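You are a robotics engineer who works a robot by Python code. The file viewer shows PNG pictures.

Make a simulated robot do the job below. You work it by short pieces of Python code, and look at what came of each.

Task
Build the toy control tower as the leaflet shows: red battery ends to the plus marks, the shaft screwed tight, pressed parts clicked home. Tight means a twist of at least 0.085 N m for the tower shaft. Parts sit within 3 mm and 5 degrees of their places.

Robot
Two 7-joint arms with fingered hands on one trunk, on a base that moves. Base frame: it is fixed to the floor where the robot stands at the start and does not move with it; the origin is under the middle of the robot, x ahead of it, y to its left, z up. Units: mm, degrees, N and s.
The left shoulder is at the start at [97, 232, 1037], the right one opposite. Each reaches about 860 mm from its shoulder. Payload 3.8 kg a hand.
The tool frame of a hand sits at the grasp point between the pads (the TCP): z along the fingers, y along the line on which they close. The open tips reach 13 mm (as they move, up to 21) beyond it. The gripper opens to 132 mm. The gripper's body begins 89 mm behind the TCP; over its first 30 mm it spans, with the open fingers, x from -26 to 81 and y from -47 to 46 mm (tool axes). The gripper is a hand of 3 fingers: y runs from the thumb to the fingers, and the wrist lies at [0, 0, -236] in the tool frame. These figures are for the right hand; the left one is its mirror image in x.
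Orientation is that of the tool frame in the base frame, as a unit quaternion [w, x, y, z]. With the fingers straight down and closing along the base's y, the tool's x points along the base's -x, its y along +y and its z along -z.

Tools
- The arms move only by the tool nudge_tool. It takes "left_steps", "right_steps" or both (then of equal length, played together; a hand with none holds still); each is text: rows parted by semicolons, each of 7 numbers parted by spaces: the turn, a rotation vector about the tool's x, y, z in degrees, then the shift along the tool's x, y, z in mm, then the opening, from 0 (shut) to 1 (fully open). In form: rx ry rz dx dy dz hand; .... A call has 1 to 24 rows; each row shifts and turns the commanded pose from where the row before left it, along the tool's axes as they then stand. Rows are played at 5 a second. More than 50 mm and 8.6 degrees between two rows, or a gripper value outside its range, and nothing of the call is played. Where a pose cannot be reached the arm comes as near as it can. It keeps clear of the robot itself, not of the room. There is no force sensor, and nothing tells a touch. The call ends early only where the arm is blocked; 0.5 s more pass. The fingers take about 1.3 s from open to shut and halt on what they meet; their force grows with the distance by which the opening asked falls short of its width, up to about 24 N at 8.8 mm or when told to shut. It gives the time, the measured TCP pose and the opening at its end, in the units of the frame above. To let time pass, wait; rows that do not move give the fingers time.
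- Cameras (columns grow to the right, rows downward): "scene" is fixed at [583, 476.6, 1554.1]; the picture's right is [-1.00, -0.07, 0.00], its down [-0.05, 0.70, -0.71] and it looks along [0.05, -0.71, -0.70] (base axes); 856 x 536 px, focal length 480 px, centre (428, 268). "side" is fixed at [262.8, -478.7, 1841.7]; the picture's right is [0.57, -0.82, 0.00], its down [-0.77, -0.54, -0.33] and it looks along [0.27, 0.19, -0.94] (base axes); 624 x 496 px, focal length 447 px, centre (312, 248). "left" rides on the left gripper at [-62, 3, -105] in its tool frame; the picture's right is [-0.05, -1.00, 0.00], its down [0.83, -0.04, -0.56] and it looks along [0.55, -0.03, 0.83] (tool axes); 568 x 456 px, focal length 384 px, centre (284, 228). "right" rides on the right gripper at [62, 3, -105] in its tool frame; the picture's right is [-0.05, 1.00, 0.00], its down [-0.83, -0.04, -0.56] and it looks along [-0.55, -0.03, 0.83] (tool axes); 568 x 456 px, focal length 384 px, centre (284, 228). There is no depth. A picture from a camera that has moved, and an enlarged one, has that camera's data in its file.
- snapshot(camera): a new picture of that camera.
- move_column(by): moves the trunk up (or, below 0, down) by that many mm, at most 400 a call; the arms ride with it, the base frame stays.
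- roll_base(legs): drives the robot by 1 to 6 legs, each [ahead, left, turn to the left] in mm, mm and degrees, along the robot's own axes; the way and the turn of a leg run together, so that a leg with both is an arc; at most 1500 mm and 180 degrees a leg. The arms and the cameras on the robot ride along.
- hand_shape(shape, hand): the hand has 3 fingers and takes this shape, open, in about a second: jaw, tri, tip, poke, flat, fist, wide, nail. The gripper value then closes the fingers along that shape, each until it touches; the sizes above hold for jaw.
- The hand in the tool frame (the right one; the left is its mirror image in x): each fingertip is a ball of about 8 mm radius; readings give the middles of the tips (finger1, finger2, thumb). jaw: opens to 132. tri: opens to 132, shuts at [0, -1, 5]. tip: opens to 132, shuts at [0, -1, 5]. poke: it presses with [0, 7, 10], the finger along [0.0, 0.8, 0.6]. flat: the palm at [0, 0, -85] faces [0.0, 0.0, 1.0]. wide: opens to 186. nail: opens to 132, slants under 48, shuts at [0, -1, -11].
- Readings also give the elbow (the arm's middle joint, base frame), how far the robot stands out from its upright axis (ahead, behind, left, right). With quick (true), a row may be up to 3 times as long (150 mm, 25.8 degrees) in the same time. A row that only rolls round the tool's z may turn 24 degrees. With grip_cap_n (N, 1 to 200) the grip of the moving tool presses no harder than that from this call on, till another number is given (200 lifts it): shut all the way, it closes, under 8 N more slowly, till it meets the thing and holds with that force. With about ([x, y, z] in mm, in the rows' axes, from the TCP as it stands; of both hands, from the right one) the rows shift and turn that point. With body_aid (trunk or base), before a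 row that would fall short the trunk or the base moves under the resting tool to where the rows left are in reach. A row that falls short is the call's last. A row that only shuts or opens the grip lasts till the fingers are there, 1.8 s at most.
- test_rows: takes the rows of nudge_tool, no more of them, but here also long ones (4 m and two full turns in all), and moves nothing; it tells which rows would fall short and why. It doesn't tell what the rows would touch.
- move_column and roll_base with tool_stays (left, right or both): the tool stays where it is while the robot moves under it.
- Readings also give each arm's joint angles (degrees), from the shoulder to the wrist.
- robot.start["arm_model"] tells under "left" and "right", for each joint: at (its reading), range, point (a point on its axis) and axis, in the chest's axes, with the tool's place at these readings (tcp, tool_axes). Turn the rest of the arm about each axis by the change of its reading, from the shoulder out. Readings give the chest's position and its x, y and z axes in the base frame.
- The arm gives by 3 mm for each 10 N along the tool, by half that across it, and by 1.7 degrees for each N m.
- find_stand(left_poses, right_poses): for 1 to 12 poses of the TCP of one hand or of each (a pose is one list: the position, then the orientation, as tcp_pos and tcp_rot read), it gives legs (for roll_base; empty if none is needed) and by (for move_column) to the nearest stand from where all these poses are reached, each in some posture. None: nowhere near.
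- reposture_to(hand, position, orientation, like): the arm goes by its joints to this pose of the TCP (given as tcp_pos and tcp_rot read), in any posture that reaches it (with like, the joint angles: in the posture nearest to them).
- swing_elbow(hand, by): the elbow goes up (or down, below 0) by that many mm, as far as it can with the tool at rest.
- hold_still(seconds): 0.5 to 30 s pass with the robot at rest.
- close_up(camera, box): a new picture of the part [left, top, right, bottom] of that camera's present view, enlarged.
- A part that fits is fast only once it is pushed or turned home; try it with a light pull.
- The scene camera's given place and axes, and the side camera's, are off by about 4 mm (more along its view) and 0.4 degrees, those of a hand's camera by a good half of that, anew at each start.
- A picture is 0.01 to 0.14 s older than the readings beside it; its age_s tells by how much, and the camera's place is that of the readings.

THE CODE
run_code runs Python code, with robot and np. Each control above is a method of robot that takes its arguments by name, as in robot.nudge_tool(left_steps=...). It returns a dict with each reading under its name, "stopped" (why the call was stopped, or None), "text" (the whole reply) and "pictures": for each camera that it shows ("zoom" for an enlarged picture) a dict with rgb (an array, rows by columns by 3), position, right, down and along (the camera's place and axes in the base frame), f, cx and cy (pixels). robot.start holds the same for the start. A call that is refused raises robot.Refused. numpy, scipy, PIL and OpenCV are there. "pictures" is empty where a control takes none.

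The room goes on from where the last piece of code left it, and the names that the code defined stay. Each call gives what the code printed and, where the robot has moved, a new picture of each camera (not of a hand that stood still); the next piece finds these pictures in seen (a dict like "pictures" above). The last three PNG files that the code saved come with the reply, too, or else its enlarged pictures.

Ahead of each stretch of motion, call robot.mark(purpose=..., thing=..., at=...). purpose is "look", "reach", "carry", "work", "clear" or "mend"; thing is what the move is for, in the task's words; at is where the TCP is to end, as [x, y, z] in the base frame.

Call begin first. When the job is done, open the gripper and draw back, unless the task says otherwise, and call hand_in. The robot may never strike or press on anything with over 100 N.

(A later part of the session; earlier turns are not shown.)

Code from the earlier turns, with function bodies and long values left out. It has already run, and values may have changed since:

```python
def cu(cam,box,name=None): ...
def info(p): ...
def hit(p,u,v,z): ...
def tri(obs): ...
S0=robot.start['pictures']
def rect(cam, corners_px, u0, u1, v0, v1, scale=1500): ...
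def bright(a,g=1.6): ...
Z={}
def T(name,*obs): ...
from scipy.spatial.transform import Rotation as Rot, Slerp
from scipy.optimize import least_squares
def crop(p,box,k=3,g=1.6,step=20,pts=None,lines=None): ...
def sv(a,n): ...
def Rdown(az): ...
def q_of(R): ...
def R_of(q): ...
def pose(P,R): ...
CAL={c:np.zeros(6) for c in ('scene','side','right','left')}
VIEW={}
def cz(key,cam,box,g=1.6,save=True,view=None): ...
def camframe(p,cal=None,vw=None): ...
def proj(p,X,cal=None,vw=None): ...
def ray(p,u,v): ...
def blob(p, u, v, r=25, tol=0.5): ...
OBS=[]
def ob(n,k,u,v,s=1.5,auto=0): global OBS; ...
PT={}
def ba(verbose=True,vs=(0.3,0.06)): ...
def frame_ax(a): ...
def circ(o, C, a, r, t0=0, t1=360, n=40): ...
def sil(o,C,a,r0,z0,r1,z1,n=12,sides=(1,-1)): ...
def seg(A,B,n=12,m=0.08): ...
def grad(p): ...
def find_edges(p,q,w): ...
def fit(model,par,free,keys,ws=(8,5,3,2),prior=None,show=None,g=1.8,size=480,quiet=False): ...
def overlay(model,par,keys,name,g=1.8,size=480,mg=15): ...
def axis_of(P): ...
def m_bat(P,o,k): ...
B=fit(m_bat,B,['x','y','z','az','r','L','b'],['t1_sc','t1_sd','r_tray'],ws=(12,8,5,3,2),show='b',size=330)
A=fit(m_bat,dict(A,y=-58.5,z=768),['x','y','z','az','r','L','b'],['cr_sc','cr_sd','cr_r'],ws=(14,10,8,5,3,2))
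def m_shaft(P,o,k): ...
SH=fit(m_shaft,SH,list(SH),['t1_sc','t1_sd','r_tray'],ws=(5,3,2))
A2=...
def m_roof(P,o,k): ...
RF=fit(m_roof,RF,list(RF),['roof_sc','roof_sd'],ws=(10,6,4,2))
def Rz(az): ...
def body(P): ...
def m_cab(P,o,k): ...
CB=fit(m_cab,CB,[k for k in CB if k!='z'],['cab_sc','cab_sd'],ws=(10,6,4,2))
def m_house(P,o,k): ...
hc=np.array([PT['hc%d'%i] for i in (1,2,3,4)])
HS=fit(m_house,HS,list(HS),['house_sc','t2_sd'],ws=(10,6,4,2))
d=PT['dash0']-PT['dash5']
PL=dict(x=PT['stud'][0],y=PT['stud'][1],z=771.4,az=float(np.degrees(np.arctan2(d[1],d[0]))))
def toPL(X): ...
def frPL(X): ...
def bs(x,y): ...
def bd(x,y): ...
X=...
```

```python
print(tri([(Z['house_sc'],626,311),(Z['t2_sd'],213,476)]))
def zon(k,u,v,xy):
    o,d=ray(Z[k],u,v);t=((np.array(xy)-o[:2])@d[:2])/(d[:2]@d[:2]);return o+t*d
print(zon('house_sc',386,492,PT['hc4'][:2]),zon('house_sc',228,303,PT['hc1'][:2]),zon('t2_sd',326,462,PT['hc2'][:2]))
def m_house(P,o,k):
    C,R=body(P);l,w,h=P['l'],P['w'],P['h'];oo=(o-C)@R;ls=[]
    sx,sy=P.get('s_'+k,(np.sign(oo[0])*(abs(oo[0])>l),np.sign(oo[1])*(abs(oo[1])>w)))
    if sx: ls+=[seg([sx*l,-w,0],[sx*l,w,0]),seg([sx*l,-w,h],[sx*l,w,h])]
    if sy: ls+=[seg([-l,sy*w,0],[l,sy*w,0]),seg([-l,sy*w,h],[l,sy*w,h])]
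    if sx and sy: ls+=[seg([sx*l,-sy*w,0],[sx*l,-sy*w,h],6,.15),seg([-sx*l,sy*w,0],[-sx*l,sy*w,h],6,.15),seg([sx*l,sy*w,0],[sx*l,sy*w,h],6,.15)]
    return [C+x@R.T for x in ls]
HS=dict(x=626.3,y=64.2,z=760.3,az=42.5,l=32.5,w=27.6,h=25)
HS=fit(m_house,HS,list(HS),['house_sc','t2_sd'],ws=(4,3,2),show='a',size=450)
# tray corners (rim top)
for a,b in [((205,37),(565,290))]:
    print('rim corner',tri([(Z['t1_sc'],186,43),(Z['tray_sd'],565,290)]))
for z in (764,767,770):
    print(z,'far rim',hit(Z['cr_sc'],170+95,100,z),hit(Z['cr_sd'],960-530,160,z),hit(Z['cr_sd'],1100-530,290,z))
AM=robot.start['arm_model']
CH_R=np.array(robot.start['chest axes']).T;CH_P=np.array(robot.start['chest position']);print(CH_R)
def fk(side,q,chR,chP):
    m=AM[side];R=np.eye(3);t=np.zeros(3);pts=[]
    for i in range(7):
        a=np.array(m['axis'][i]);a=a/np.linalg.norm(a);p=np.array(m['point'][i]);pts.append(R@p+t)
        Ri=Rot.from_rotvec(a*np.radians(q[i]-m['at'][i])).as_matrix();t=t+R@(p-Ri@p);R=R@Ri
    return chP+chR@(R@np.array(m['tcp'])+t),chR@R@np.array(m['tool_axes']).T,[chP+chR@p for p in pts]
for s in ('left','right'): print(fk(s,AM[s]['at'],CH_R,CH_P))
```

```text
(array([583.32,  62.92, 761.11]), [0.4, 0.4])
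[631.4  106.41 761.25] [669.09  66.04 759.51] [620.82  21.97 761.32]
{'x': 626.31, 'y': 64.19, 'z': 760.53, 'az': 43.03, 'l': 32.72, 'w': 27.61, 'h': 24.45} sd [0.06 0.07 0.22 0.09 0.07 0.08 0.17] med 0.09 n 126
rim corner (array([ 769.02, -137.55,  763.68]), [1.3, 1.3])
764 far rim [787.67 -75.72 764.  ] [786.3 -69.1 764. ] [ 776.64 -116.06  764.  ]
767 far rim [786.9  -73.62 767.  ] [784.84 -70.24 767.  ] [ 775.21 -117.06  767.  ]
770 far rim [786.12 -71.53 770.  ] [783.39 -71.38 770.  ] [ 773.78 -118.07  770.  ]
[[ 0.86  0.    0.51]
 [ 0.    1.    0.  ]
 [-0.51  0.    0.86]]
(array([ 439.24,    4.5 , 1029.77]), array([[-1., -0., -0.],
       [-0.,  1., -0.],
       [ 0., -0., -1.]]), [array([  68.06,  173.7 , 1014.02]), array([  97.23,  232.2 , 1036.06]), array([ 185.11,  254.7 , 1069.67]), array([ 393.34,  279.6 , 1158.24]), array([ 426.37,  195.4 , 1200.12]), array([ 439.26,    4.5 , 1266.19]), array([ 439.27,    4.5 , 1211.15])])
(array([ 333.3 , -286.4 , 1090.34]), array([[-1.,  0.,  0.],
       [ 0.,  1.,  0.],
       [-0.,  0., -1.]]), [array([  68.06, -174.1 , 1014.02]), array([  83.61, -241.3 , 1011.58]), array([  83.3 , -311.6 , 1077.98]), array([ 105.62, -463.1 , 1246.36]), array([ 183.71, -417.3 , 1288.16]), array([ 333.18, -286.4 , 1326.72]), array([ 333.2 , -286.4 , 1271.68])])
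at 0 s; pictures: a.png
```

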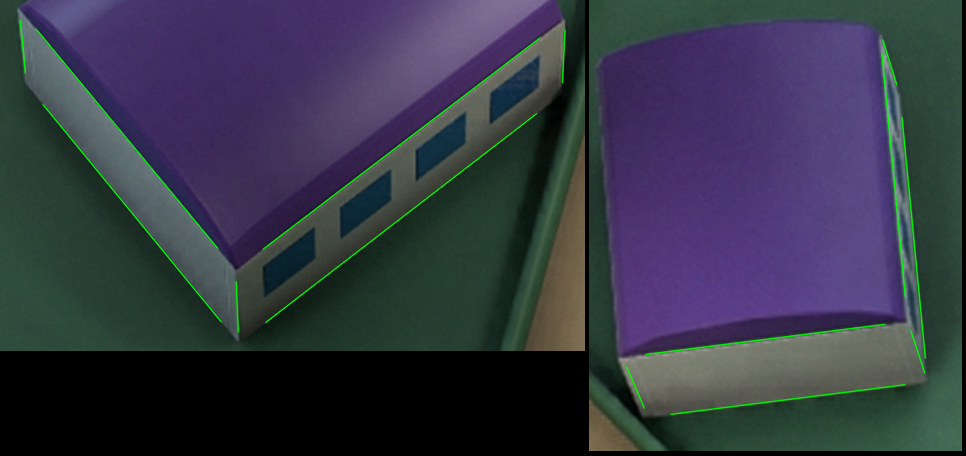

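```python
def ik(side,P,R,q0,chR,chP,wq=0.02):
    rg=np.array(AM[side]['range']);lo,hi=rg[:,0]+2,rg[:,1]-2
    def f(q):
        p,r,_=fk(side,q,chR,chP);return np.r_[p-P,Rot.from_matrix(r@R.T).as_rotvec()*300,wq*(q-q0)]
    s=least_squares(f,np.clip(q0,lo+.1,hi-.1),bounds=(lo,hi),max_nfev=60);return s.x,np.linalg.norm(s.fun[:6])
def chest(x,y,h): return Rz(h)@CH_R,Rz(h)@np.array([49.3,0.8,1024.3])+[x,y,0]
tests=[('B',[603,-40,775],-115),('A',[764,-59,775],-96),('house',[626,64,780],-137),('cab',[660,163,790],-90),('roof',[764,62,770],-90),('radar',[789,159,790],-130),('shaftup',[675,-42,950],-90),('slot',[540,-633,790],-85),('tower',[546,-720,960],-85)]
q0=np.array([70,70,20,70,-35,90,0.])
for st in [(200,0,10),(220,-20,10),(240,-20,5),(200,-40,15)]:
    cR,cP=chest(*st);print(st,'to table edge',round(501-st[0]*.983+st[1]*.182))
    for n,P,az in tests:
        q,e=ik('right',np.array(P,float),Rdown(az),q0,cR,cP);pts=fk('right',q,cR,cP)[2]
        print('  ',n,q.round(),round(e,1),'elbow',pts[3].round(),'d',round(np.linalg.norm(pts[5]-pts[1])))
sd=dict(S0['side'],cam='side');sc=dict(S0['scene'],cam='scene')
for uv in [(82,60),(300,291),(420,415),(494,494)]: print(hit(sd,*uv,756))
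for uv in [(543,114),(500,290),(443,534)]: print(hit(sc,*uv,756))
```

```text
(200, 0, 10) to table edge 304
   B [  83.   49.  -43.  128. -101.  113.  124.] 0.0 elbow [ 617. -317.  900.] d 324
   A [  87.   47.  -37.   96. -110.  111.   72.] 0.0 elbow [ 626. -306.  914.] d 459
   house [  95.   34.  -51.  110. -105.  111.  146.] 0.1 elbow [ 640. -218.  916.] d 404
   cab [ 105.   20.  -54.   85. -108.  107.   91.] 0.0 elbow [ 636. -124.  947.] d 498
   roof [  97.   32.  -46.   81. -114.  108.   71.] 0.0 elbow [ 644. -200.  928.] d 511
   radar [ 111.   15.  -49.   50. -116.  102.  103.] 0.0 elbow [631. -90. 977.] d 587
   shaftup [114.  59. -48. 108. -77. 113.  89.] 0.0 elbow [ 642. -313. 1064.] d 412
   slot [ -14.   64.   65.   93. -106.  109.  -18.] 0.0 elbow [ 270. -540.  938.] d 470
   tower [-40.  89.  91.  55. -96. 113. -38.] 0.0 elbow [ 333. -544. 1083.] d 578
(220, -20, 10) to table edge 281
   B [  86.   45.  -46.  130. -101.  113.  129.] 0.0 elbow [ 644. -315.  900.] d 318
   A [  87.   45.  -38.   99. -110.  112.   77.] 0.0 elbow [ 647. -314.  908.] d 448
   house [  95.   29.  -51.  110. -106.  113.  149.] 0.0 elbow [ 656. -213.  908.] d 405
   cab [ 106.   17.  -55.   84. -109.  107.   94.] 0.0 elbow [ 650. -125.  946.] d 501
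   roof [  98.   29.  -47.   82. -114.  108.   75.] 0.0 elbow [ 662. -207.  925.] d 506
   radar [ 111.   13.  -50.   51. -116.  102.  106.] 0.0 elbow [645. -98. 976.] d 585
   shaftup [115.  55. -48. 110. -76. 113.  94.] 0.0 elbow [ 667. -315. 1064.] d 404
   slot [ -15.   60.   67.  100. -106.  111.  -16.] 0.0 elbow [ 270. -553.  926.] d 442
   tower [-44.  83.  93.  66. -92. 113. -33.] 0.0 elbow [ 317. -566. 1081.] d 552
(240, -20, 5) to table edge 261
   B [  89.   40.  -50.  128. -102.  113.  130.] 0.0 elbow [ 647. -314.  900.] d 324
   A [  90.   40.  -41.   98. -111.  112.   78.] 0.0 elbow [ 650. -315.  908.] d 451
   house [  97.   23.  -53.  108. -107.  113.  149.] 0.0 elbow [ 656. -213.  908.] d 412
   cab [ 109.   11.  -58.   82. -108.  106.   93.] 0.0 elbow [ 649. -127.  954.] d 509
   roof [ 101.   24.  -52.   81. -112.  106.   76.] 0.0 elbow [ 665. -211.  935.] d 512
   radar [ 114.    7.  -52.   48. -115.  101.  105.] 0.0 elbow [642. -98. 983.] d 591
   shaftup [118.  49. -49. 109. -77. 113.  95.] 0.0 elbow [ 671. -315. 1064.] d 409
   slot [ -10.   63.   62.  102. -105.  112.  -14.] 0.0 elbow [ 270. -560.  921.] d 435
   tower [-41.  86.  91.  69. -90. 113. -31.] 0.0 elbow [ 312. -574. 1080.] d 546
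(200, -40, 15) to table edge 297
   B [  84.   48.  -43.  128. -101.  113.  129.] 0.0 elbow [ 644. -315.  900.] d 325
   A [  85.   48.  -36.   98. -110.  112.   77.] 0.0 elbow [ 648. -316.  911.] d 453
   house [  94.   33.  -49.  108. -107.  113.  149.] 0.0 elbow [ 654. -213.  908.] d 411
   cab [ 105.   20.  -53.   82. -109.  107.   93.] 0.1 elbow [ 645. -125.  947.] d 508
   roof [  97.   33.  -45.   80. -114.  108.   74.] 0.0 elbow [ 660. -207.  927.] d 512
   radar [ 111.   16.  -49.   48. -116.  101.  105.] 0.0 elbow [639. -96. 980.] d 591
   shaftup [114.  59. -48. 109. -77. 113.  94.] 0.0 elbow [ 667. -315. 1064.] d 410
   slot [ -18.   56.   71.  103. -105.  112.  -14.] 0.0 elbow [ 268. -563.  924.] d 434
   tower [-48.  77.  95.  70. -90. 113. -30.] 0.0 elbow [ 311. -577. 1080.] d 543
[671.22 662.76 756.  ]
[ 464.04 -298.38  756.  ]
[ 384.36 -691.67  756.  ]
[ 337.39 -904.14  756.  ]
[  292.37 -1116.94   756.  ]
[ 472.67 -268.81  756.  ]
[577.   240.25 756.  ]
at 0 s; pictures: none, as the robot has not moved
```

```python
CMD={s:dict(P=np.array(robot.start[s+'_tcp_pos'],float),R=R_of(robot.start[s+'_tcp_rot']),g=1.0) for s in('left','right')}
LAST=robot.start
def meas(s='right',r=None):
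    r=r or LAST;return np.array(r[s+'_tcp_pos'],float),R_of(r[s+'_tcp_rot'])
def sync(s): CMD[s]['P'],CMD[s]['R']=meas(s)
def azof(R): return float(np.degrees(np.arctan2(R[1,0],R[0,0])))
def rep(r,s='right'):
    global LAST;LAST=r
    P,R=meas(s,r);e=np.degrees(Rot.from_matrix(R@CMD[s]['R'].T).as_rotvec())
    print('t',r['clock'],'stop',r['stopped'],'| P',P,'az %.1f'%azof(R),'err',P-CMD[s]['P'],'rot',e,'gap',r[s+'_finger_gap'])
    print('   q',r[s+'_joint angles'],'elbow',r[s+'_elbow'],'tips',r[s+'_fingertips'])
def to_rows(poses,s):
    P,R=CMD[s]['P'].copy(),CMD[s]['R'].copy();out=[]
    for p,r,g in poses:
        d=np.round(R.T@(p-P),3);w=np.round(np.degrees(Rot.from_matrix(R.T@r).as_rotvec()),3)
        out.append(' '.join('%.3f'%v for v in(*w,*d))+' %.4f'%g);P=P+R@d;R=R@Rot.from_rotvec(np.radians(w)).as_matrix()
    return '; '.join(out),P,R
def path(pts,R1=None,g1=None,s='right',v=42,w=7.5,n=None,rspan=(0,1),gspan=(0,1),blend=40,start=None):
    # flowing path through corner points, corners rounded, eased at both ends
    P0,R0,g0=start or (CMD[s]['P'],CMD[s]['R'],CMD[s]['g']);R1=R0 if R1 is None else R1;g1=g0 if g1 is None else g1
    W=[P0]+[np.array(p,float) for p in pts];D=[W[0]]
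    for i in range(1,len(W)-1):
        a,b,c=W[i-1:i+2];la,lc=np.linalg.norm(a-b),np.linalg.norm(c-b)
        A_=b+(a-b)/la*min(blend,la*(.5 if i>1 else .7));C_=b+(c-b)/lc*min(blend,lc*(.5 if i<len(W)-2 else .7))
        D+=[(1-t)**2*A_+2*t*(1-t)*b+t*t*C_ for t in np.linspace(0,1,12)]
    D=np.array(D+[W[-1]]);sl=np.r_[0,np.cumsum(np.linalg.norm(np.diff(D,axis=0),axis=1)+1e-9)]
    rv=Rot.from_matrix(R0.T@R1).as_rotvec();ang=np.degrees(np.linalg.norm(rv))
    def prof(n):
        k=np.arange(n)+.5;m=min(2.5,n/2.5);vv=np.minimum(1,np.minimum(k,n-k)/m+.1);return np.cumsum(vv)/vv.sum()
    sp=lambda u,a:np.clip((u-a[0])/(a[1]-a[0]),0,1)
    if n is None:
        for n in range(1,200):
            u=prof(n)
            if np.diff(np.r_[0,u]).max()*sl[-1]<=v and np.diff(np.r_[0,sp(u,rspan)]).max()*ang<=w: break
    u=prof(n)
    return [(np.array([np.interp(x*sl[-1],sl,D[:,j]) for j in range(3)]),R0@Rot.from_rotvec(rv*sp(x,rspan)).as_matrix(),g0+(g1-g0)*sp(x,gspan)) for x in u]
def test(poses,s='right'):
    t,_,_=to_rows(poses[:24],s);r=robot.test_rows(**{s+'_steps':t});print(len(poses),'rows:',r['text']);return r['text'].startswith('every row')
def play(poses,s='right',**kw):
    for i in range(0,len(poses),24):
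        ch=poses[i:i+24];t,P,R=to_rows(ch,s);r=robot.nudge_tool(**{s+'_steps':t},**kw)
        CMD[s].update(P=P,R=R,g=ch[-1][2]);rep(r,s)
        if r['stopped']: print(r['text']);break
    return r
ps=path([[300,400,1010]],s='left')
if test(ps,'left'):
    robot.mark(purpose='clear',thing='left hand, out of the way of the work on the toy control tower',at=[300,400,1010])
    r=play(ps,'left');print(r['text'])
    robot.mark(purpose='reach',thing='battery',at=[579,-254,1091])
    r=robot.roll_base(legs=[[200,-47,10]]);LAST=r;print(r['text']);sync('left');sync('right')
```

```text
12 rows: every row is in reach
left fingertips at the last pose, as now bent (base frame): [[312.0, 473.0, 1005.0], [288.0, 473.0, 1005.0], [300.0, 324.0, 1006.0]]
t 2.8 stop None | P [ 299.8  401.  1011.3] az -179.9 err [-0.2  1.   1.3] rot [0.   0.11 0.11] gap 131.7
   q [119.1, 126.8, -54.2, 124.9, -54.1, 109.8, -54.6] elbow [60.6, 541.0, 1127.0] tips [[-12.0, 74.3, 5.9], [11.7, 73.8, 5.3], [-0.1, -74.4, 4.2]]
clock: 2.8
left_tcp_pos: [299.8, 401.0, 1011.3]
left_tcp_rot: [-0.001, -0.001, 1.0, 0.0]
left_finger_gap: 131.7
left_shape: jaw
left_fingertips: [[-12.0, 74.3, 5.9], [11.7, 73.8, 5.3], [-0.1, -74.4, 4.2]]
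left_joint angles: [119.1, 126.8, -54.2, 124.9, -54.1, 109.8, -54.6]
left_elbow: [60.6, 541.0, 1127.0]
right_tcp_pos: [333.7, -285.6, 1091.6]
right_tcp_rot: [-0.001, 0.0, 1.0, 0.001]
right_finger_gap: 132.0
right_shape: jaw
right_fingertips: [[12.6, 74.0, 4.5], [-11.2, 74.5, 4.7], [-0.6, -75.7, 4.2]]
right_joint angles: [46.0, 137.1, 20.2, 109.7, -35.3, 101.2, 131.2]
right_elbow: [106.6, -463.5, 1246.5]
left joints allow a turn about the tool's z of: [120.0, -240.0]
trunk travel left (down, up): [-325.0, 157.0]
robot x, y, heading: [1.6, -1.0, -0.0]
stands out: [387.0, 284.0, 616.0, 543.0]
chest position: [50.5, 0.3, 1024.1]
chest axes: [[0.8567, 0.0, -0.5158], [0.0, 1.0, 0.0], [0.5158, 0.0, 0.8567]]
clock: 4.8
left_tcp_pos: [432.5, 415.0, 1010.0]
left_tcp_rot: [0.0, -0.085, 0.996, 0.0]
left_finger_gap: 131.7
left_shape: jaw
left_fingertips: [[-12.0, 74.3, 5.9], [11.7, 73.8, 5.3], [-0.1, -74.4, 4.2]]
left_joint angles: [119.1, 126.6, -54.1, 125.0, -54.1, 109.9, -54.4]
left_elbow: [173.8, 517.2, 1127.4]
right_tcp_pos: [581.2, -256.4, 1089.7]
right_tcp_rot: [0.0, -0.085, 0.996, 0.0]
right_finger_gap: 132.0
right_shape: jaw
right_fingertips: [[12.6, 74.0, 4.5], [-11.2, 74.5, 4.7], [-0.6, -75.7, 4.2]]
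right_joint angles: [46.0, 137.1, 20.2, 109.8, -35.3, 101.2, 131.2]
right_elbow: [384.5, -468.0, 1245.6]
trunk travel left (down, up): [-323.0, 158.0]
robot x, y, heading: [205.6, -28.4, 9.5]
stands out: [387.0, 284.0, 616.0, 543.0]
chest position: [253.7, -21.6, 1023.2]
chest axes: [[0.8442, 0.1445, -0.5163], [-0.1686, 0.9857, 0.0001], [0.5089, 0.0869, 0.8564]]
at 5 s; pictures: scene, right, left, side
```

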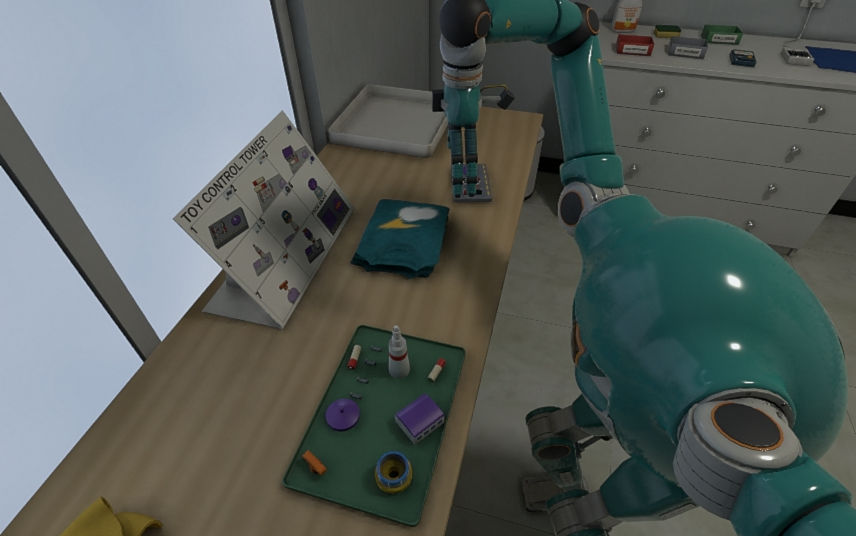

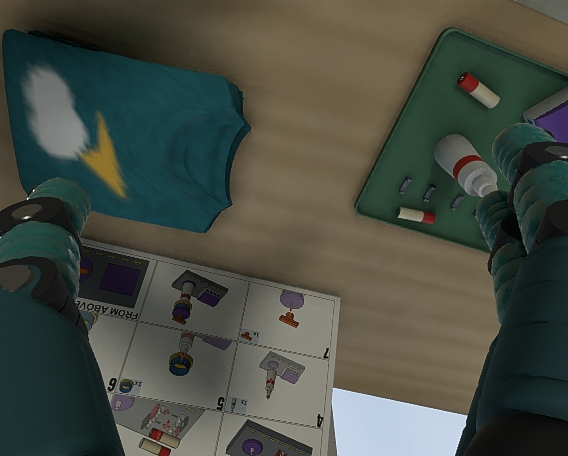

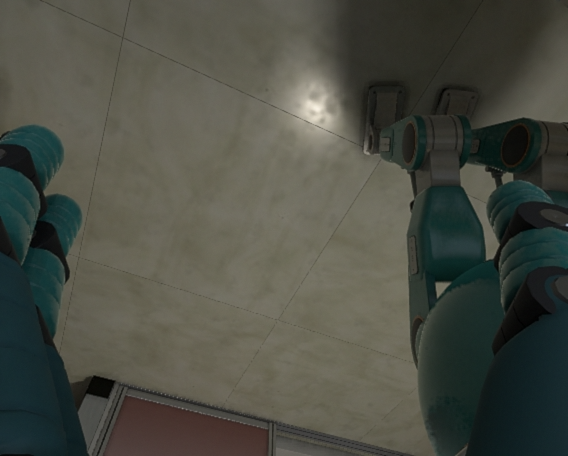

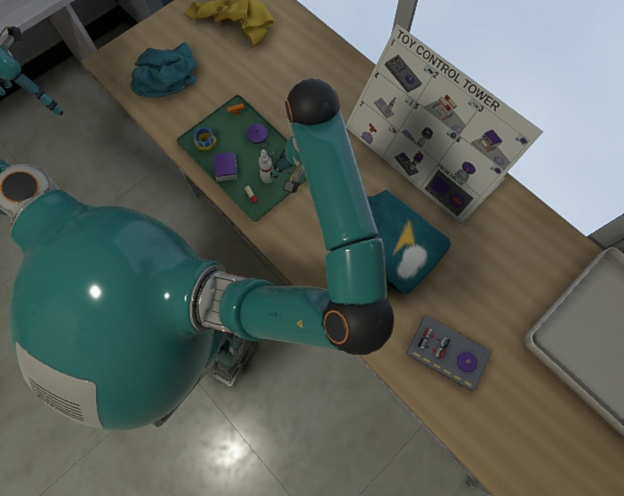

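```python
OBJ={};EDG={}
def reg(name,model,par,free): OBJ[name]=dict(model=model,par=dict(par),free=list(free))
def edges(name,k,free=('x','y'),ws=(14,8,4,2),init=None,smm=0.3,par=None):
    O=OBJ[name];p=dict(par or O['par']);p.update(init or {})
    p=fit(O['model'],p,list(free),[k],ws=ws,quiet=True,prior={n:6 for n in free})
    o=camframe(Z[k])[0];E=[find_edges(Z[k],proj(Z[k],l),2) for l in O['model'](p,o,k)]
    e,n,ok=[np.concatenate([a[i] for a in E]) for i in range(3)]
    dist=np.linalg.norm(np.array([p['x'],p['y'],p['z']])-o);s=max(0.5,smm*Z[k]['f']/dist)*np.sqrt(max(ok.sum(),20)/20)
    EDG[name,k]=(e,n,ok,s);print(name,k,'shift',{f:round(p[f]-O['par'][f],2) for f in free},'edges',ok.sum(),'/',len(ok))
    return overlay(O['model'],p,[k],None,size=300)
def joint(verbose=(),vs=(0.5,0.08),objs=None):
    names=sorted({o[0] for o in OBS if len({Z[q[1]]['view'] for q in OBS if q[0]==o[0]})>1})
    os_=[o for o in OBS if o[0] in names];cams=['scene','side','right']
    views=sorted({Z[k]['view'] for k in [o[1] for o in os_]+[k for _,k in EDG] if Z[k]['cam']=='right'})
    on=[n for n in OBJ if any(a==n for a,_ in EDG)];op=[(n,f) for n in on for f in OBJ[n]['free']]
    for n in names:
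        if n not in PT: PT[n]=tri([(Z[o[1]],o[2],o[3]) for o in os_ if o[0]==n])[0]
    x0=np.concatenate([CAL[c] for c in cams]+[VIEW.get(v,np.zeros(6)) for v in views]+[PT[n] for n in names]+[[OBJ[n]['par'][f] for n,f in op]])
    sg={'scene':[3,3,6,.3,.3,.3],'side':[3,3,6,.3,.3,.3],'right':[1.6,1.6,3,.18,.18,.18]}
    keys=sorted({o[1] for o in os_});grp={k:[o for o in os_ if o[1]==k] for k in keys}
    idx={k:[names.index(o[0]) for o in grp[k]] for k in keys};uv={k:np.array([o[2:4] for o in grp[k]]) for k in keys};ss={k:np.array([o[4] for o in grp[k]])[:,None] for k in keys}
    i1=18+6*len(views);i2=i1+3*len(names);org={k:camframe(Z[k])[0] for _,k in EDG};cache={}
    def un(x):
        pr={n:dict(OBJ[n]['par']) for n in on}
        for (n,f),v in zip(op,x[i2:]): pr[n][f]=float(v)
        return {c:x[6*i:6*i+6] for i,c in enumerate(cams)},{v:x[18+6*i:24+6*i] for i,v in enumerate(views)},x[i1:i2].reshape(-1,3),pr
    def f(x,det=False):
        cal,vw,P,pr=un(x);r=[];d={}
        for k in keys:
            ck=('p',k,cal[Z[k]['cam']].tobytes(),vw.get(Z[k]['view'],x[:0]).tobytes(),P[idx[k]].tobytes())
            if ck not in cache: cache[ck]=((proj(Z[k],P[idx[k]],cal,vw)-uv[k])/ss[k]).ravel()
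            r.append(cache[ck])
        for (n,k),(e,nn,ok,s) in EDG.items():
            mk=(n,k,tuple(pr[n][f] for f in OBJ[n]['free']));ck=(mk,cal[Z[k]['cam']].tobytes(),vw.get(Z[k]['view'],x[:0]).tobytes())
            if ck not in cache:
                if mk not in cache: cache[mk]=np.vstack(OBJ[n]['model'](pr[n],org[k],k))
                rr=((proj(Z[k],cache[mk],cal,vw)-e)*nn).sum(1)[ok];cache[ck]=rr
            rr=cache[ck];d[n,k]=np.median(abs(rr))*np.linalg.norm(org[k]-[pr[n][c] for c in 'xyz'])/Z[k]['f'];r.append(rr/s)
        if det: return d
        r+=[cal[c]/sg[c] for c in cams]+[vw[v]/np.repeat(vs,3) for v in views]+[(x[i2:]-x0[i2:])/10]
        return np.concatenate(r)
    s=least_squares(f,x0,loss='soft_l1',f_scale=2.0,max_nfev=12)
    print('bad sets (mm):',{k:round(float(v),2) for k,v in f(s.x,True).items() if v>0.2})
    cal,vw,P,pr=un(s.x);CAL.update(cal);VIEW.update(vw);sd_=np.sqrt(np.diag(np.linalg.inv(s.jac.T@s.jac)))
    for n,X in zip(names,P): PT[n]=X
    for n in on: OBJ[n]['par']=pr[n]
    print('cost',round(s.cost,1));[print(c,CAL[c],sd_[6*i:6*i+6]) for i,c in enumerate(cams)]
    print('views',[VIEW[v][:3].round(1) for v in views[-8:]])
    for o in os_:
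        e=proj(Z[o[1]],PT[o[0]])-o[2:4]
        if np.linalg.norm(e)>2.5*o[4]: print('  res',o[0],o[1],e)
    for n in on:
        if objs is None or n in objs: print(n,{f:round(pr[n][f],2) for f in OBJ[n]['free']},'sd',np.array([sd_[i2+op.index((n,f))] for f in OBJ[n]['free'][:3]]))
    for n in verbose: print(n,PT[n])
def zoomat(key,cam,X,half,save=False,g=1.8):
    # enlarged picture round a point; half = half height in mm
    p=dict(seen[cam],cam=cam) if cam in seen else dict(S0[cam],cam=cam)
    u,v=proj(p,X);d=(np.array(X)-p['position'])@p['along'];H,W=p['rgb'].shape[:2];h=max(half*p['f']/d,H/12);w=h*W/H
    h=min(h,H/2);w=min(w,W/2);u=np.clip(u,w,W-w);v=np.clip(v,h,H-h)
    return cz(key,cam,[int(u-w),int(v-h),int(u+w),int(v+h)],g,save)
def xyz(P): return np.array([P['x'],P['y'],P['z']])
A.update(x=764.6,y=-59.1,z=766.8,L=48.9,b=7.55)
reg('A',m_bat,A,['x','y','z','az','r','L','b']);reg('B',m_bat,B,['x','y','z','az','r','L','b']);reg('SH',m_shaft,SH,[k for k in SH if k!='hc'])
reg('CB',m_cab,CB,['x','y','z']);reg('RF',m_roof,RF,['x','y','z']);reg('HS',m_house,HS,['x','y','z','az','l','w','h'])
OBS=[o for o in OBS if o[0][0]!='c' and o[0][:2]!='hc' and o[0]!='Bnub']
ims=[]
for n,ks in dict(A=['cr_sc','cr_sd','cr_r'],B=['t1_sc','t1_sd','r_tray'],SH=['t1_sc','t1_sd','r_tray'],CB=['cab_sc','cab_sd'],RF=['roof_sc','roof_sd'],HS=['house_sc','t2_sd']).items():
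    for k in ks: ims.append(edges(n,k,ws=(10,6,4,2) if n=='A' else (4,2)))
zoomat('A1','right',xyz(A),45);zoomat('B1','right',xyz(B),45);zoomat('SH1','right',xyz(SH)+[0,0,60],70);cz('lf1_r','right',[70,240,340,456],2,False)
ims=[edges('A','A1',ws=(24,14,8,4,2)),edges('B','B1',ws=(24,14,8,4,2)),edges('SH','SH1')]
sv(np.hstack(ims),'a');sv(crop(Z['lf1_r'],[0,0,568,300],2,2,50,pts=proj(Z['lf1_r'],np.array([PT['lf2'],PT['lf3']]))),'b')
ps=path([[603,-40,930],[603,-40,880]],Rdown(-115),0.3,rspan=(0,.85),gspan=(0,.8));test(ps)
```

```text
A cr_sc shift {'x': 0.01, 'y': 0.11} edges 64 / 82
A cr_sd shift {'x': -0.12, 'y': 0.03} edges 49 / 82
A cr_r shift {'x': 1.35, 'y': 0.61} edges 48 / 82
B t1_sc shift {'x': -0.07, 'y': 0.08} edges 59 / 82
B t1_sd shift {'x': -0.84, 'y': -0.46} edges 67 / 82
B r_tray shift {'x': 0.21, 'y': -0.01} edges 77 / 82
SH t1_sc shift {'x': 0.02, 'y': 0.04} edges 139 / 178
SH t1_sd shift {'x': -0.4, 'y': -0.22} edges 139 / 178
SH r_tray shift {'x': 0.43, 'y': 0.11} edges 138 / 178
CB cab_sc shift {'x': 0.02, 'y': -0.0} edges 143 / 205
CB cab_sd shift {'x': -0.67, 'y': 0.08} edges 128 / 205
RF roof_sc shift {'x': 0.03, 'y': -0.02} edges 91 / 115
RF roof_sd shift {'x': -0.19, 'y': 0.02} edges 79 / 115
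HS house_sc shift {'x': 0.01, 'y': -0.0} edges 61 / 66
HS t2_sd shift {'x': -0.12, 'y': 0.07} edges 51 / 66
A A1 shift {'x': -0.02, 'y': -2.38} edges 62 / 82
B B1 shift {'x': -0.67, 'y': -2.66} edges 69 / 82
SH SH1 shift {'x': -0.36, 'y': -2.6} edges 119 / 178
11 rows: right hand would fall short: row 8, 9, 10 (row 8: joint 2 at its end (1 is at the shoulder); short by 27.0 mm and 6.0 degrees; another posture of the arm reaches the last pose; with body_aid the robot looks for a place from which the rows are in reach)
right fingertips at the last pose, as now bent (base frame): [[531.0, -19.0, 876.0], [541.0, 3.0, 876.0], [671.0, -71.0, 877.0]]
at 5 s; pictures: scene, side, a.png, b.png
```

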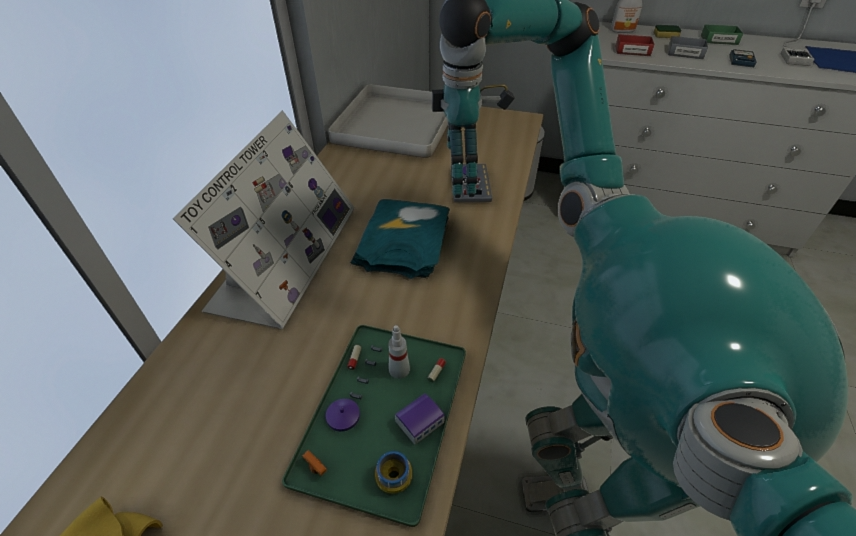

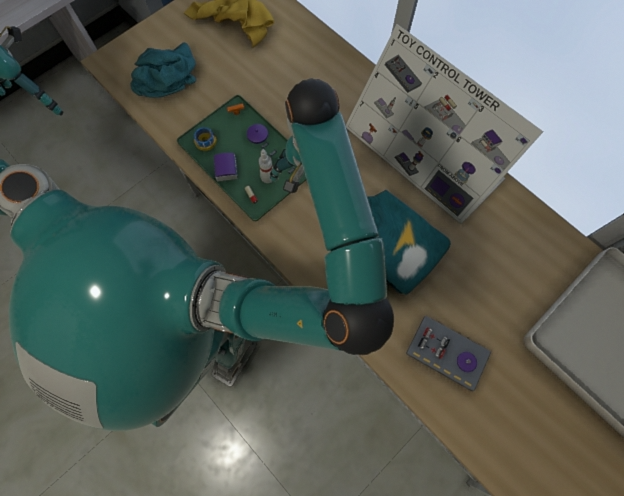

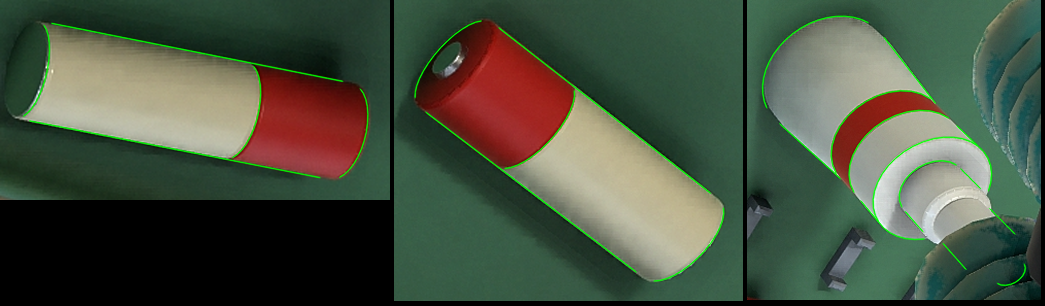

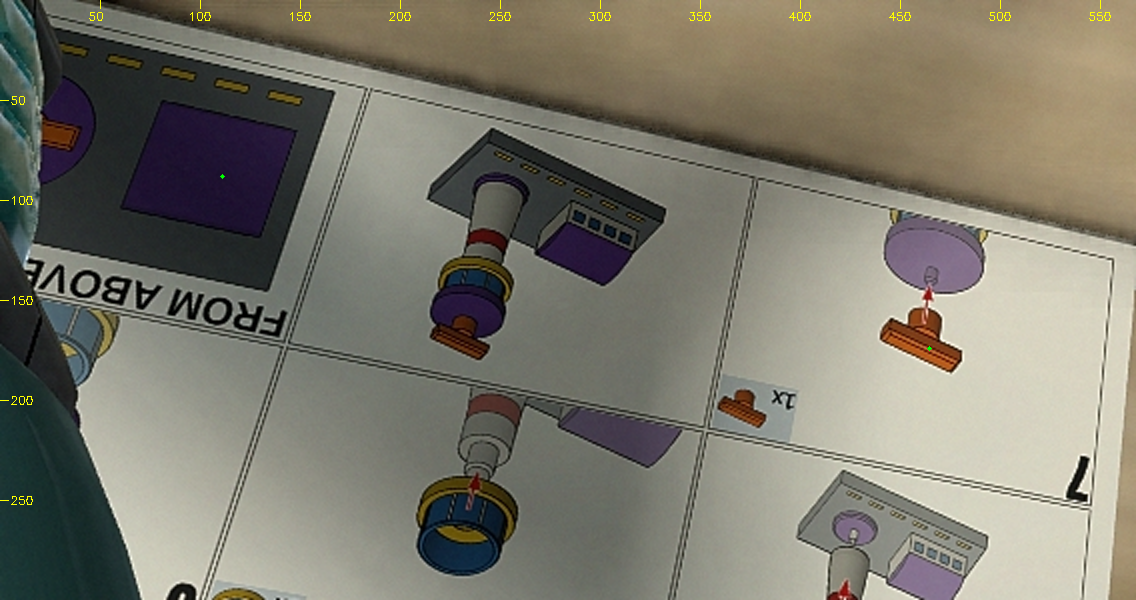

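```python
ob('lf2','lf1_r',209/2,168/2,1);ob('lf3','lf1_r',921/2,346/2,1)
VS={'right0':(1.5,0.25)}
import inspect
def chest_now(): return np.array(LAST['chest axes']).T,np.array(LAST['chest position'],float)
cR,cP=chest_now();qn=np.array(LAST['right_joint angles'],float)
print(fk('right',qn,cR,cP)[0],meas()[0])
def ik_el(P,R,q0,ez,cR,cP):
    rg=np.array(AM['right']['range']);lo,hi=rg[:,0]+1,rg[:,1]-1
    def f(q):
        p,r,pts=fk('right',q,cR,cP);return np.r_[p-P,Rot.from_matrix(r@R.T).as_rotvec()*300,0.05*(pts[3][2]-ez),0.001*(q-q0)]
    s=least_squares(f,np.clip(q0,lo+.1,hi-.1),bounds=(lo,hi),max_nfev=100);return s.x,np.linalg.norm(s.fun[:6])
for zt in (900,930):
  for ez in (1030,1080,1130):
    q1,e=ik_el(np.array([603,-40,zt]),Rdown(-115),np.array([100,55,-45,120,-85,110,125.]),ez,cR,cP);print(zt,ez,q1.round(),round(e,2),fk('right',q1,cR,cP)[2][3].round())
    out=[]
    for u in np.linspace(0,1,7)[1:-1]:
        p,r,pts=fk('right',qn+(q1-qn)*u,cR,cP);out.append((p.round().astype(int).tolist(),round(float(np.degrees(np.arccos(-r[2,2]))))))
    print('     ',out)
```

```text
[ 579.96 -256.26 1090.54] [ 581.2 -256.4 1089.7]
900 1030 [110.  51. -49. 122. -78. 110. 132.] 0.0 [ 656. -315. 1030.]
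      [([601, -290, 1055], 7), ([621, -286, 1008], 13), ([637, -247, 964], 15), ([642, -183, 931], 14), ([630, -110, 912], 9)]
900 1080 [120.  57. -61. 123. -75.  99. 129.] 0.0 [ 648. -330. 1080.]
      [([603, -287, 1057], 8), ([625, -279, 1012], 14), ([641, -235, 970], 17), ([643, -169, 939], 16), ([628, -99, 917], 10)]
900 1130 [131.  61. -75. 123. -71.  89. 126.] 0.0 [ 633. -338. 1130.]
      [([605, -284, 1058], 10), ([629, -270, 1015], 17), ([644, -221, 975], 20), ([643, -152, 945], 19), ([625, -86, 922], 12)]
930 1030 [112.  50. -44. 120. -75. 114. 133.] 0.03 [ 658. -305. 1038.]
      [([598, -289, 1060], 8), ([618, -285, 1017], 13), ([635, -247, 978], 16), ([640, -184, 951], 15), ([630, -111, 936], 10)]
930 1080 [120.  56. -55. 120. -72. 105. 130.] 0.0 [ 650. -323. 1080.]
      [([600, -286, 1061], 8), ([621, -279, 1021], 15), ([637, -238, 984], 18), ([641, -174, 958], 17), ([628, -103, 942], 11)]
930 1130 [131.  60. -69. 121. -68.  95. 126.] 0.0 [ 634. -335. 1130.]
      [([602, -284, 1062], 10), ([624, -272, 1024], 17), ([640, -225, 989], 20), ([641, -158, 965], 19), ([625, -91, 947], 12)]
at 5 s; pictures: none, as the robot has not moved
```

```python
robot.mark(purpose='reach',thing='battery (first)',at=[603,-41,774])
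r=robot.reposture_to(hand='right',position=[603,-41,930],orientation=q_of(Rdown(-115)),like=[116,53,-50,120,-74,109,131])
CMD['right'].update(P=np.array([603,-41,930.]),R=Rdown(-115));rep(r)
print(r['text'][-600:])
ps=path([[603,-41,850]],g1=0.27,v=16,gspan=(0,.7));test(ps)
```

```text
t 8.2 stop None | P [603.9 -40.6 930.8] az -115.1 err [0.9 0.4 0.8] rot [ 0.    0.   -0.07] gap 132.0
   q [119.7, 55.6, -54.2, 120.5, -71.9, 105.6, 130.4] elbow [651.4, -321.5, 1078.1] tips [[12.6, 74.0, 4.5], [-11.2, 74.5, 4.7], [-0.6, -75.7, 4.2]]
2]
left_elbow: [175.8, 512.0, 1125.4]
right_tcp_pos: [603.9, -40.6, 930.8]
right_tcp_rot: [0.0, -0.537, 0.844, 0.0]
right_finger_gap: 132.0
right_shape: jaw
right_fingertips: [[12.6, 74.0, 4.5], [-11.2, 74.5, 4.7], [-0.6, -75.7, 4.2]]
right_joint angles: [119.7, 55.6, -54.2, 120.5, -71.9, 105.6, 130.4]
right_elbow: [651.4, -321.5, 1078.1]
trunk travel left (down, up): [-323.0, 158.0]
robot x, y, heading: [206.1, -28.4, 9.5]
stands out: [467.0, 284.0, 616.0, 432.0]
chest position: [256.2, -22.8, 1021.3]
chest axes: [[0.8433, 0.1444, -0.5177], [-0.1688, 0.9857, 0.0001], [0.5103, 0.0873, 0.8556]]
8 rows: every row is in reach
right fingertips at the last pose, as now bent (base frame): [[531.0, -21.0, 845.0], [541.0, 1.0, 845.0], [671.0, -73.0, 846.0]]
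at 8 s; pictures: scene, right, side
```

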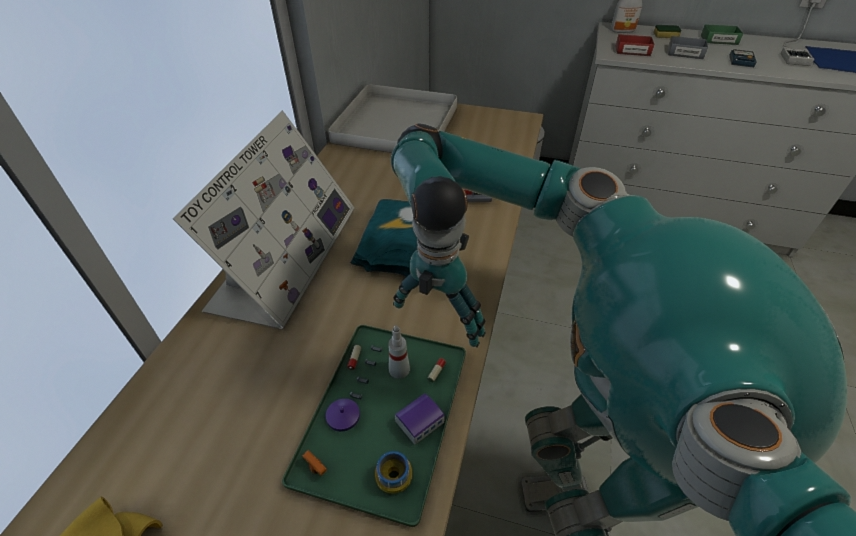

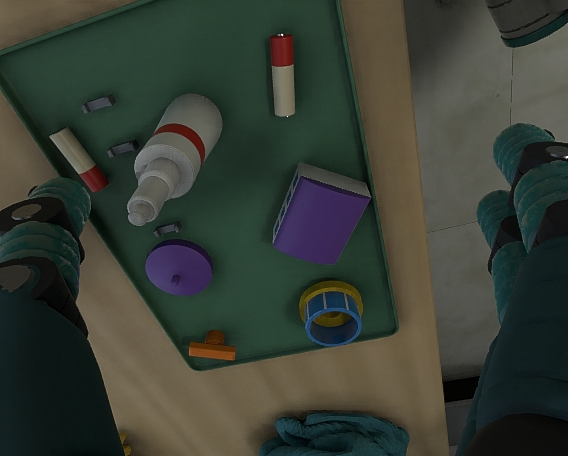

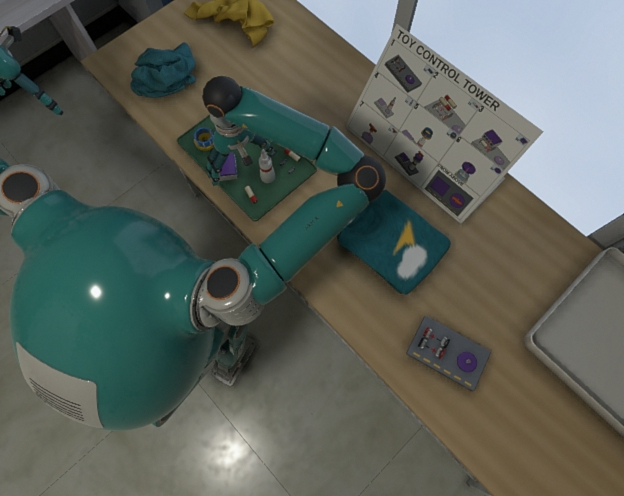

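```python
import re
src=None
ims=[]
for n,off,half in [('A',0,35),('B',0,35),('SH',55,60),('CB',25,40),('RF',10,40),('HS',12,50)]:
    zoomat(n+'2','right',xyz(OBJ[n]['par'])+[0,0,off],half)
    ims.append(edges(n,n+'2',ws=(24,14,8,4,2)))
zoomat('RD2','right',[789,159,780],35)
sv(np.hstack(ims[:3]),'a');sv(np.hstack(ims[3:]+[crop(Z['RD2'],[100,78,468,378],1,2,50)]),'b')
_old=joint
def joint(*a,**k):
    return _old(*a,**k)
joint=_old
joint()
```

```text
A A2 shift {'x': 0.07, 'y': -3.71} edges 63 / 82
B B2 shift {'x': -0.18, 'y': -3.86} edges 70 / 82
SH SH2 shift {'x': 0.14, 'y': -3.62} edges 152 / 178
CB CB2 shift {'x': -0.09, 'y': -4.44} edges 139 / 205
RF RF2 shift {'x': -0.09, 'y': -4.0} edges 102 / 115
HS HS2 shift {'x': 0.44, 'y': -3.72} edges 54 / 66
Traceback (most recent call last):
  File "code23", line 9, in <module>
    sv(np.hstack(ims[:3]),'a');sv(np.hstack(ims[3:]+[crop(Z['RD2'],[100,78,468,378],1,2,50)]),'b')
                                  ~~~~~~~~~^^^^^^^^^^^^^^^^^^^^^^^^^^^^^^^^^^^^^^^^^^^^^^^^^^
ValueError: all the input array dimensions except for the concatenation axis must match exactly, but along dimension 0, the array at index 0 has size 306 and the array at index 3 has size 300
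at 8 s; pictures: a.png
```

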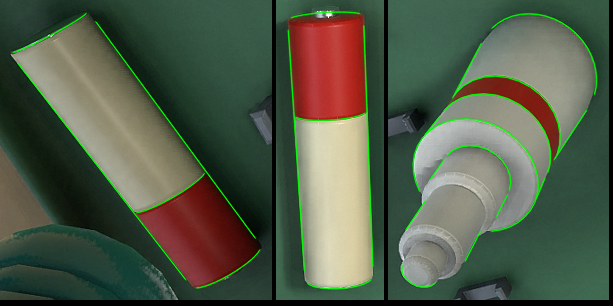

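```python
def hs(ims):
    H=max(i.shape[0] for i in ims);return np.hstack([np.pad(i,((0,H-i.shape[0]),(0,0),(0,0))) for i in ims])
sv(hs(ims[3:]+[crop(Z['RD2'],[100,78,468,378],1,2,50)]),'b')
import time;t=time.time();joint(verbose=['stud','dash0','dash5','lf3']);print(time.time()-t)
print(Z['B2']['position'],meas()[0]+meas()[1]@[62,3,-105])
```

```text
bad sets (mm): {}
cost 59.9
scene [-0.03 -0.14  3.54  0.04 -0.11 -0.08] [1.51 1.79 1.62 0.09 0.1  0.1 ]
side [-1.09  0.33 -3.61 -0.13 -0.1  -0.08] [1.5  1.64 2.03 0.08 0.07 0.11]
right [ 1.2   0.89  1.08 -0.05 -0.01  0.01] [0.82 1.14 1.64 0.07 0.08 0.1 ]
views [array([-0.2, -0.2, -0.3]), array([-0.2, -0.1, -0. ]), array([0.5, 0. , 0.2]), array([0.6, 0.8, 0.5])]
A {'x': 764.83, 'y': -59.3, 'z': 766.88, 'az': 84.3, 'r': 7.1, 'L': 48.99, 'b': 7.47} sd [0.91 1.15 1.88]
B {'x': 602.65, 'y': -40.85, 'z': 767.22, 'az': -115.16, 'r': 7.1, 'L': 48.96, 'b': 7.53} sd [0.85 0.95 1.85]
SH {'x': 674.84, 'y': -42.05, 'z': 761.02, 'r0': 20.67, 'r1': 16.18, 'h1': 82.98, 'b0': 51.76, 'b1': 65.29, 'r2': 8.97, 'r3': 7.13, 'r4': 4.05, 'h3': 129.54} sd [0.86 1.01 1.87]
CB {'x': 660.38, 'y': 162.48, 'z': 759.81} sd [0.96 1.03 1.85]
RF {'x': 763.95, 'y': 61.81, 'z': 760.36} sd [0.93 1.15 1.88]
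HS {'x': 626.49, 'y': 63.98, 'z': 760.8, 'az': 43.02, 'l': 32.72, 'w': 27.82, 'h': 24.44} sd [0.89 0.98 1.86]
stud [ 545.66 -719.64  789.21]
dash0 [ 504.39 -745.33  771.12]
dash5 [ 493.24 -614.83  771.88]
lf3 [ 939.28 -205.35  806.98]
5.4658753871917725
[ 575.2  -95.  1034.4] [ 574.92  -95.49 1035.8 ]
at 8 s; pictures: b.png
```

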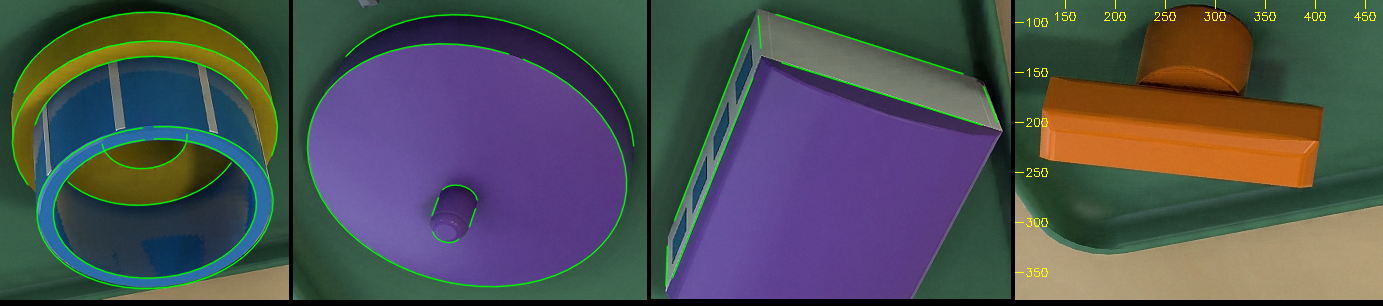

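```python
_ls=least_squares
def gn(f,x0,loss=None,f_scale=2.0,max_nfev=None,it=5):
    x=np.array(x0,float)
    for i in range(it):
        r=f(x);w=(1+(r/f_scale)**2)**-0.25
        if i<2 or i==it-1:
            J=np.empty((len(r),len(x)))
            for j in range(len(x)):
                y=x.copy();y[j]+=1e-3;J[:,j]=(f(y)-r)/1e-3
        x=x+np.linalg.lstsq(J*w[:,None],-r*w,rcond=None)[0]
    class S:pass
    s=S();s.x=x;s.fun=f(x);s.jac=J*w[:,None];s.cost=.5*np.sum((s.fun*w)**2);return s
def joint(*a,**k):
    global least_squares
    least_squares=gn
    try: _old(*a,**k)
    finally: least_squares=_ls
joint(verbose=['stud','dash0','dash5','lf3'])
print(seen['right']['position'],[Z[k]['position'] for k in('A2','B2','SH2')],Z['B2']['along'],Z['B2']['right'])
```

```text
Traceback (most recent call last):
  File "code25", line 19, in <module>
    joint(verbose=['stud','dash0','dash5','lf3'])
    ~~~~~^^^^^^^^^^^^^^^^^^^^^^^^^^^^^^^^^^^^^^^^
  File "code25", line 17, in joint
    try: _old(*a,**k)
         ^^^^
NameError: name '_old' is not defined
at 8 s; pictures: none, as the robot has not moved
```

```python
def joint(verbose=(),vs=(0.6,0.08),objs=None):
    names=sorted({o[0] for o in OBS if len({Z[q[1]]['view'] for q in OBS if q[0]==o[0]})>1})
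    os_=[o for o in OBS if o[0] in names];cams=['scene','side','right']
    views=list(dict.fromkeys(Z[k]['view'] for k in [o[1] for o in os_]+[k for _,k in EDG] if Z[k]['cam']=='right'))
    on=[n for n in OBJ if any(a==n for a,_ in EDG)];op=[(n,f) for n in on for f in OBJ[n]['free']]
    for n in names:
        if n not in PT: PT[n]=tri([(Z[o[1]],o[2],o[3]) for o in os_ if o[0]==n])[0]
    x0=np.concatenate([CAL[c] for c in cams]+[VIEW.get(v,np.zeros(6)) for v in views]+[PT[n] for n in names]+[[OBJ[n]['par'][f] for n,f in op]])
    sg={'scene':[3,3,6,.3,.3,.3],'side':[3,3,6,.3,.3,.3],'right':[1.6,1.6,3,.18,.18,.18]}
    keys=sorted({o[1] for o in os_});grp={k:[o for o in os_ if o[1]==k] for k in keys}
    idx={k:[names.index(o[0]) for o in grp[k]] for k in keys};uv={k:np.array([o[2:4] for o in grp[k]]) for k in keys};ss={k:np.array([o[4] for o in grp[k]])[:,None] for k in keys}
    i1=18+6*len(views);i2=i1+3*len(names);org={k:camframe(Z[k])[0] for _,k in EDG};cache={}
    def un(x):
        pr={n:dict(OBJ[n]['par']) for n in on}
        for (n,f),v in zip(op,x[i2:]): pr[n][f]=float(v)
        return {c:x[6*i:6*i+6] for i,c in enumerate(cams)},{v:x[18+6*i:24+6*i] for i,v in enumerate(views)},x[i1:i2].reshape(-1,3),pr
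    def f(x,det=False):
        cal,vw,P,pr=un(x);r=[];d={}
        for k in keys:
            ck=('p',k,cal[Z[k]['cam']].tobytes(),vw.get(Z[k]['view'],x[:0]).tobytes(),P[idx[k]].tobytes())
            if ck not in cache: cache[ck]=((proj(Z[k],P[idx[k]],cal,vw)-uv[k])/ss[k]).ravel()
            r.append(cache[ck])
        for (n,k),(e,nn,ok,s) in EDG.items():
            mk=(n,k,tuple(pr[n][f] for f in OBJ[n]['free']));ck=(mk,cal[Z[k]['cam']].tobytes(),vw.get(Z[k]['view'],x[:0]).tobytes())
            if ck not in cache:
                if mk not in cache: cache[mk]=np.vstack(OBJ[n]['model'](pr[n],org[k],k))
                cache[ck]=((proj(Z[k],cache[mk],cal,vw)-e)*nn).sum(1)[ok]
            rr=cache[ck];r.append(rr/s)
            if det: d[n,k]=np.median(abs(rr))*np.linalg.norm(org[k]-[pr[n][c] for c in 'xyz'])/Z[k]['f']
        if det: return d
        r+=[cal[c]/sg[c] for c in cams]+[vw[v]/np.repeat(VS.get(v,vs),3) for v in views]+[(x[i2:]-x0[i2:])/10]
        return np.concatenate(r)
    s=gn(f,x0)
    print('bad sets (mm):',{k:round(float(v),2) for k,v in f(s.x,True).items() if v>0.2})
    cal,vw,P,pr=un(s.x);CAL.update(cal);VIEW.update(vw);sd_=np.sqrt(np.diag(np.linalg.inv(s.jac.T@s.jac)))
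    for n,X in zip(names,P): PT[n]=X
    for n in on: OBJ[n]['par']=pr[n]
    print('cost',round(s.cost,1));[print(c,CAL[c],sd_[6*i:6*i+6]) for i,c in enumerate(cams)]
    print('views',[VIEW[v][:3].round(1).tolist() for v in views[-8:]])
    for o in os_:
        e=proj(Z[o[1]],PT[o[0]])-o[2:4]
        if np.linalg.norm(e)>2.5*o[4]: print('  res',o[0],o[1],e)
    for n in on:
        if objs is None or n in objs: print(n,{f:round(pr[n][f],2) for f in OBJ[n]['free']},'sd',np.array([sd_[i2+op.index((n,f))] for f in OBJ[n]['free'][:3]]))
    for n in verbose: print(n,PT[n])
least_squares=_ls
joint(verbose=['stud','dash0','dash5','lf3'])
print(seen['right']['position'],[Z[k]['position'] for k in('A2','B2','SH2')],Z['B2']['along'],Z['B2']['right'])
```

```text
bad sets (mm): {}
cost 41.9
scene [-1.16 -0.74  5.7   0.11 -0.05  0.01] [1.55 1.78 1.58 0.09 0.1  0.1 ]
side [-1.68  0.33 -1.04 -0.14  0.01 -0.01] [1.49 1.62 2.   0.08 0.07 0.11]
right [ 0.27  0.59  1.17 -0.09 -0.11  0.06] [0.81 1.11 1.62 0.07 0.08 0.1 ]
views [[-0.4, -0.1, 0.0], [0.6, 0.2, 0.3], [-1.0, -0.5, -0.9], [0.0, 0.1, -0.1]]
A {'x': 765.31, 'y': -62.04, 'z': 767.23, 'az': 84.24, 'r': 7.1, 'L': 48.89, 'b': 7.47} sd [0.92 1.11 1.85]
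B {'x': 603.45, 'y': -43.29, 'z': 767.48, 'az': -115.28, 'r': 7.09, 'L': 48.87, 'b': 7.52} sd [0.87 0.92 1.82]
SH {'x': 675.46, 'y': -44.56, 'z': 761.34, 'r0': 20.62, 'r1': 16.16, 'h1': 82.99, 'b0': 51.77, 'b1': 65.32, 'r2': 8.95, 'r3': 7.11, 'r4': 3.97, 'h3': 129.51} sd [0.88 0.98 1.83]
CB {'x': 661.51, 'y': 159.6, 'z': 759.53} sd [0.99 1.   1.82]
RF {'x': 764.71, 'y': 58.89, 'z': 760.41} sd [0.95 1.12 1.85]
HS {'x': 627.44, 'y': 61.33, 'z': 760.95, 'az': 42.91, 'l': 32.66, 'w': 27.86, 'h': 24.39} sd [0.91 0.95 1.83]
stud [ 545.25 -719.73  791.42]
dash0 [ 504.05 -745.27  773.38]
dash5 [ 493.16 -615.26  773.83]
lf3 [ 939.37 -208.23  807.38]
[ 575.2  -95.  1034.4] [array([ 575.2,  -95. , 1034.4]), array([ 575.2,  -95. , 1034.4]), array([ 575.2,  -95. , 1034.4])] [ 0.26  0.49 -0.83] [-0.88  0.47 -0.  ]
at 8 s; pictures: none, as the robot has not moved
```

```python
ps=path([[603.2,-43.8,792]],Rdown(-115.3),g1=0.22,v=18,gspan=(0,.55))
r=play(ps)
zoomat('B3','right',xyz(OBJ['B']['par']),45,True);zoomat('B3s','scene',[603,-44,790],45,True,2.2)
```

```text
t 10.7 stop None | P [603.3 -43.5 792.4] az -115.1 err [0.1 0.3 0.4] rot [0.   0.   0.23] gap 30.6
   q [106.2, 55.4, -66.8, 126.8, -91.1, 93.2, 129.8] elbow [650.0, -340.2, 1014.4] tips [[12.3, 19.5, 3.8], [-11.2, 19.3, 3.3], [0.0, -24.3, 3.2]]
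at 11 s; pictures: scene, right, side, B3.png, B3s.png
```

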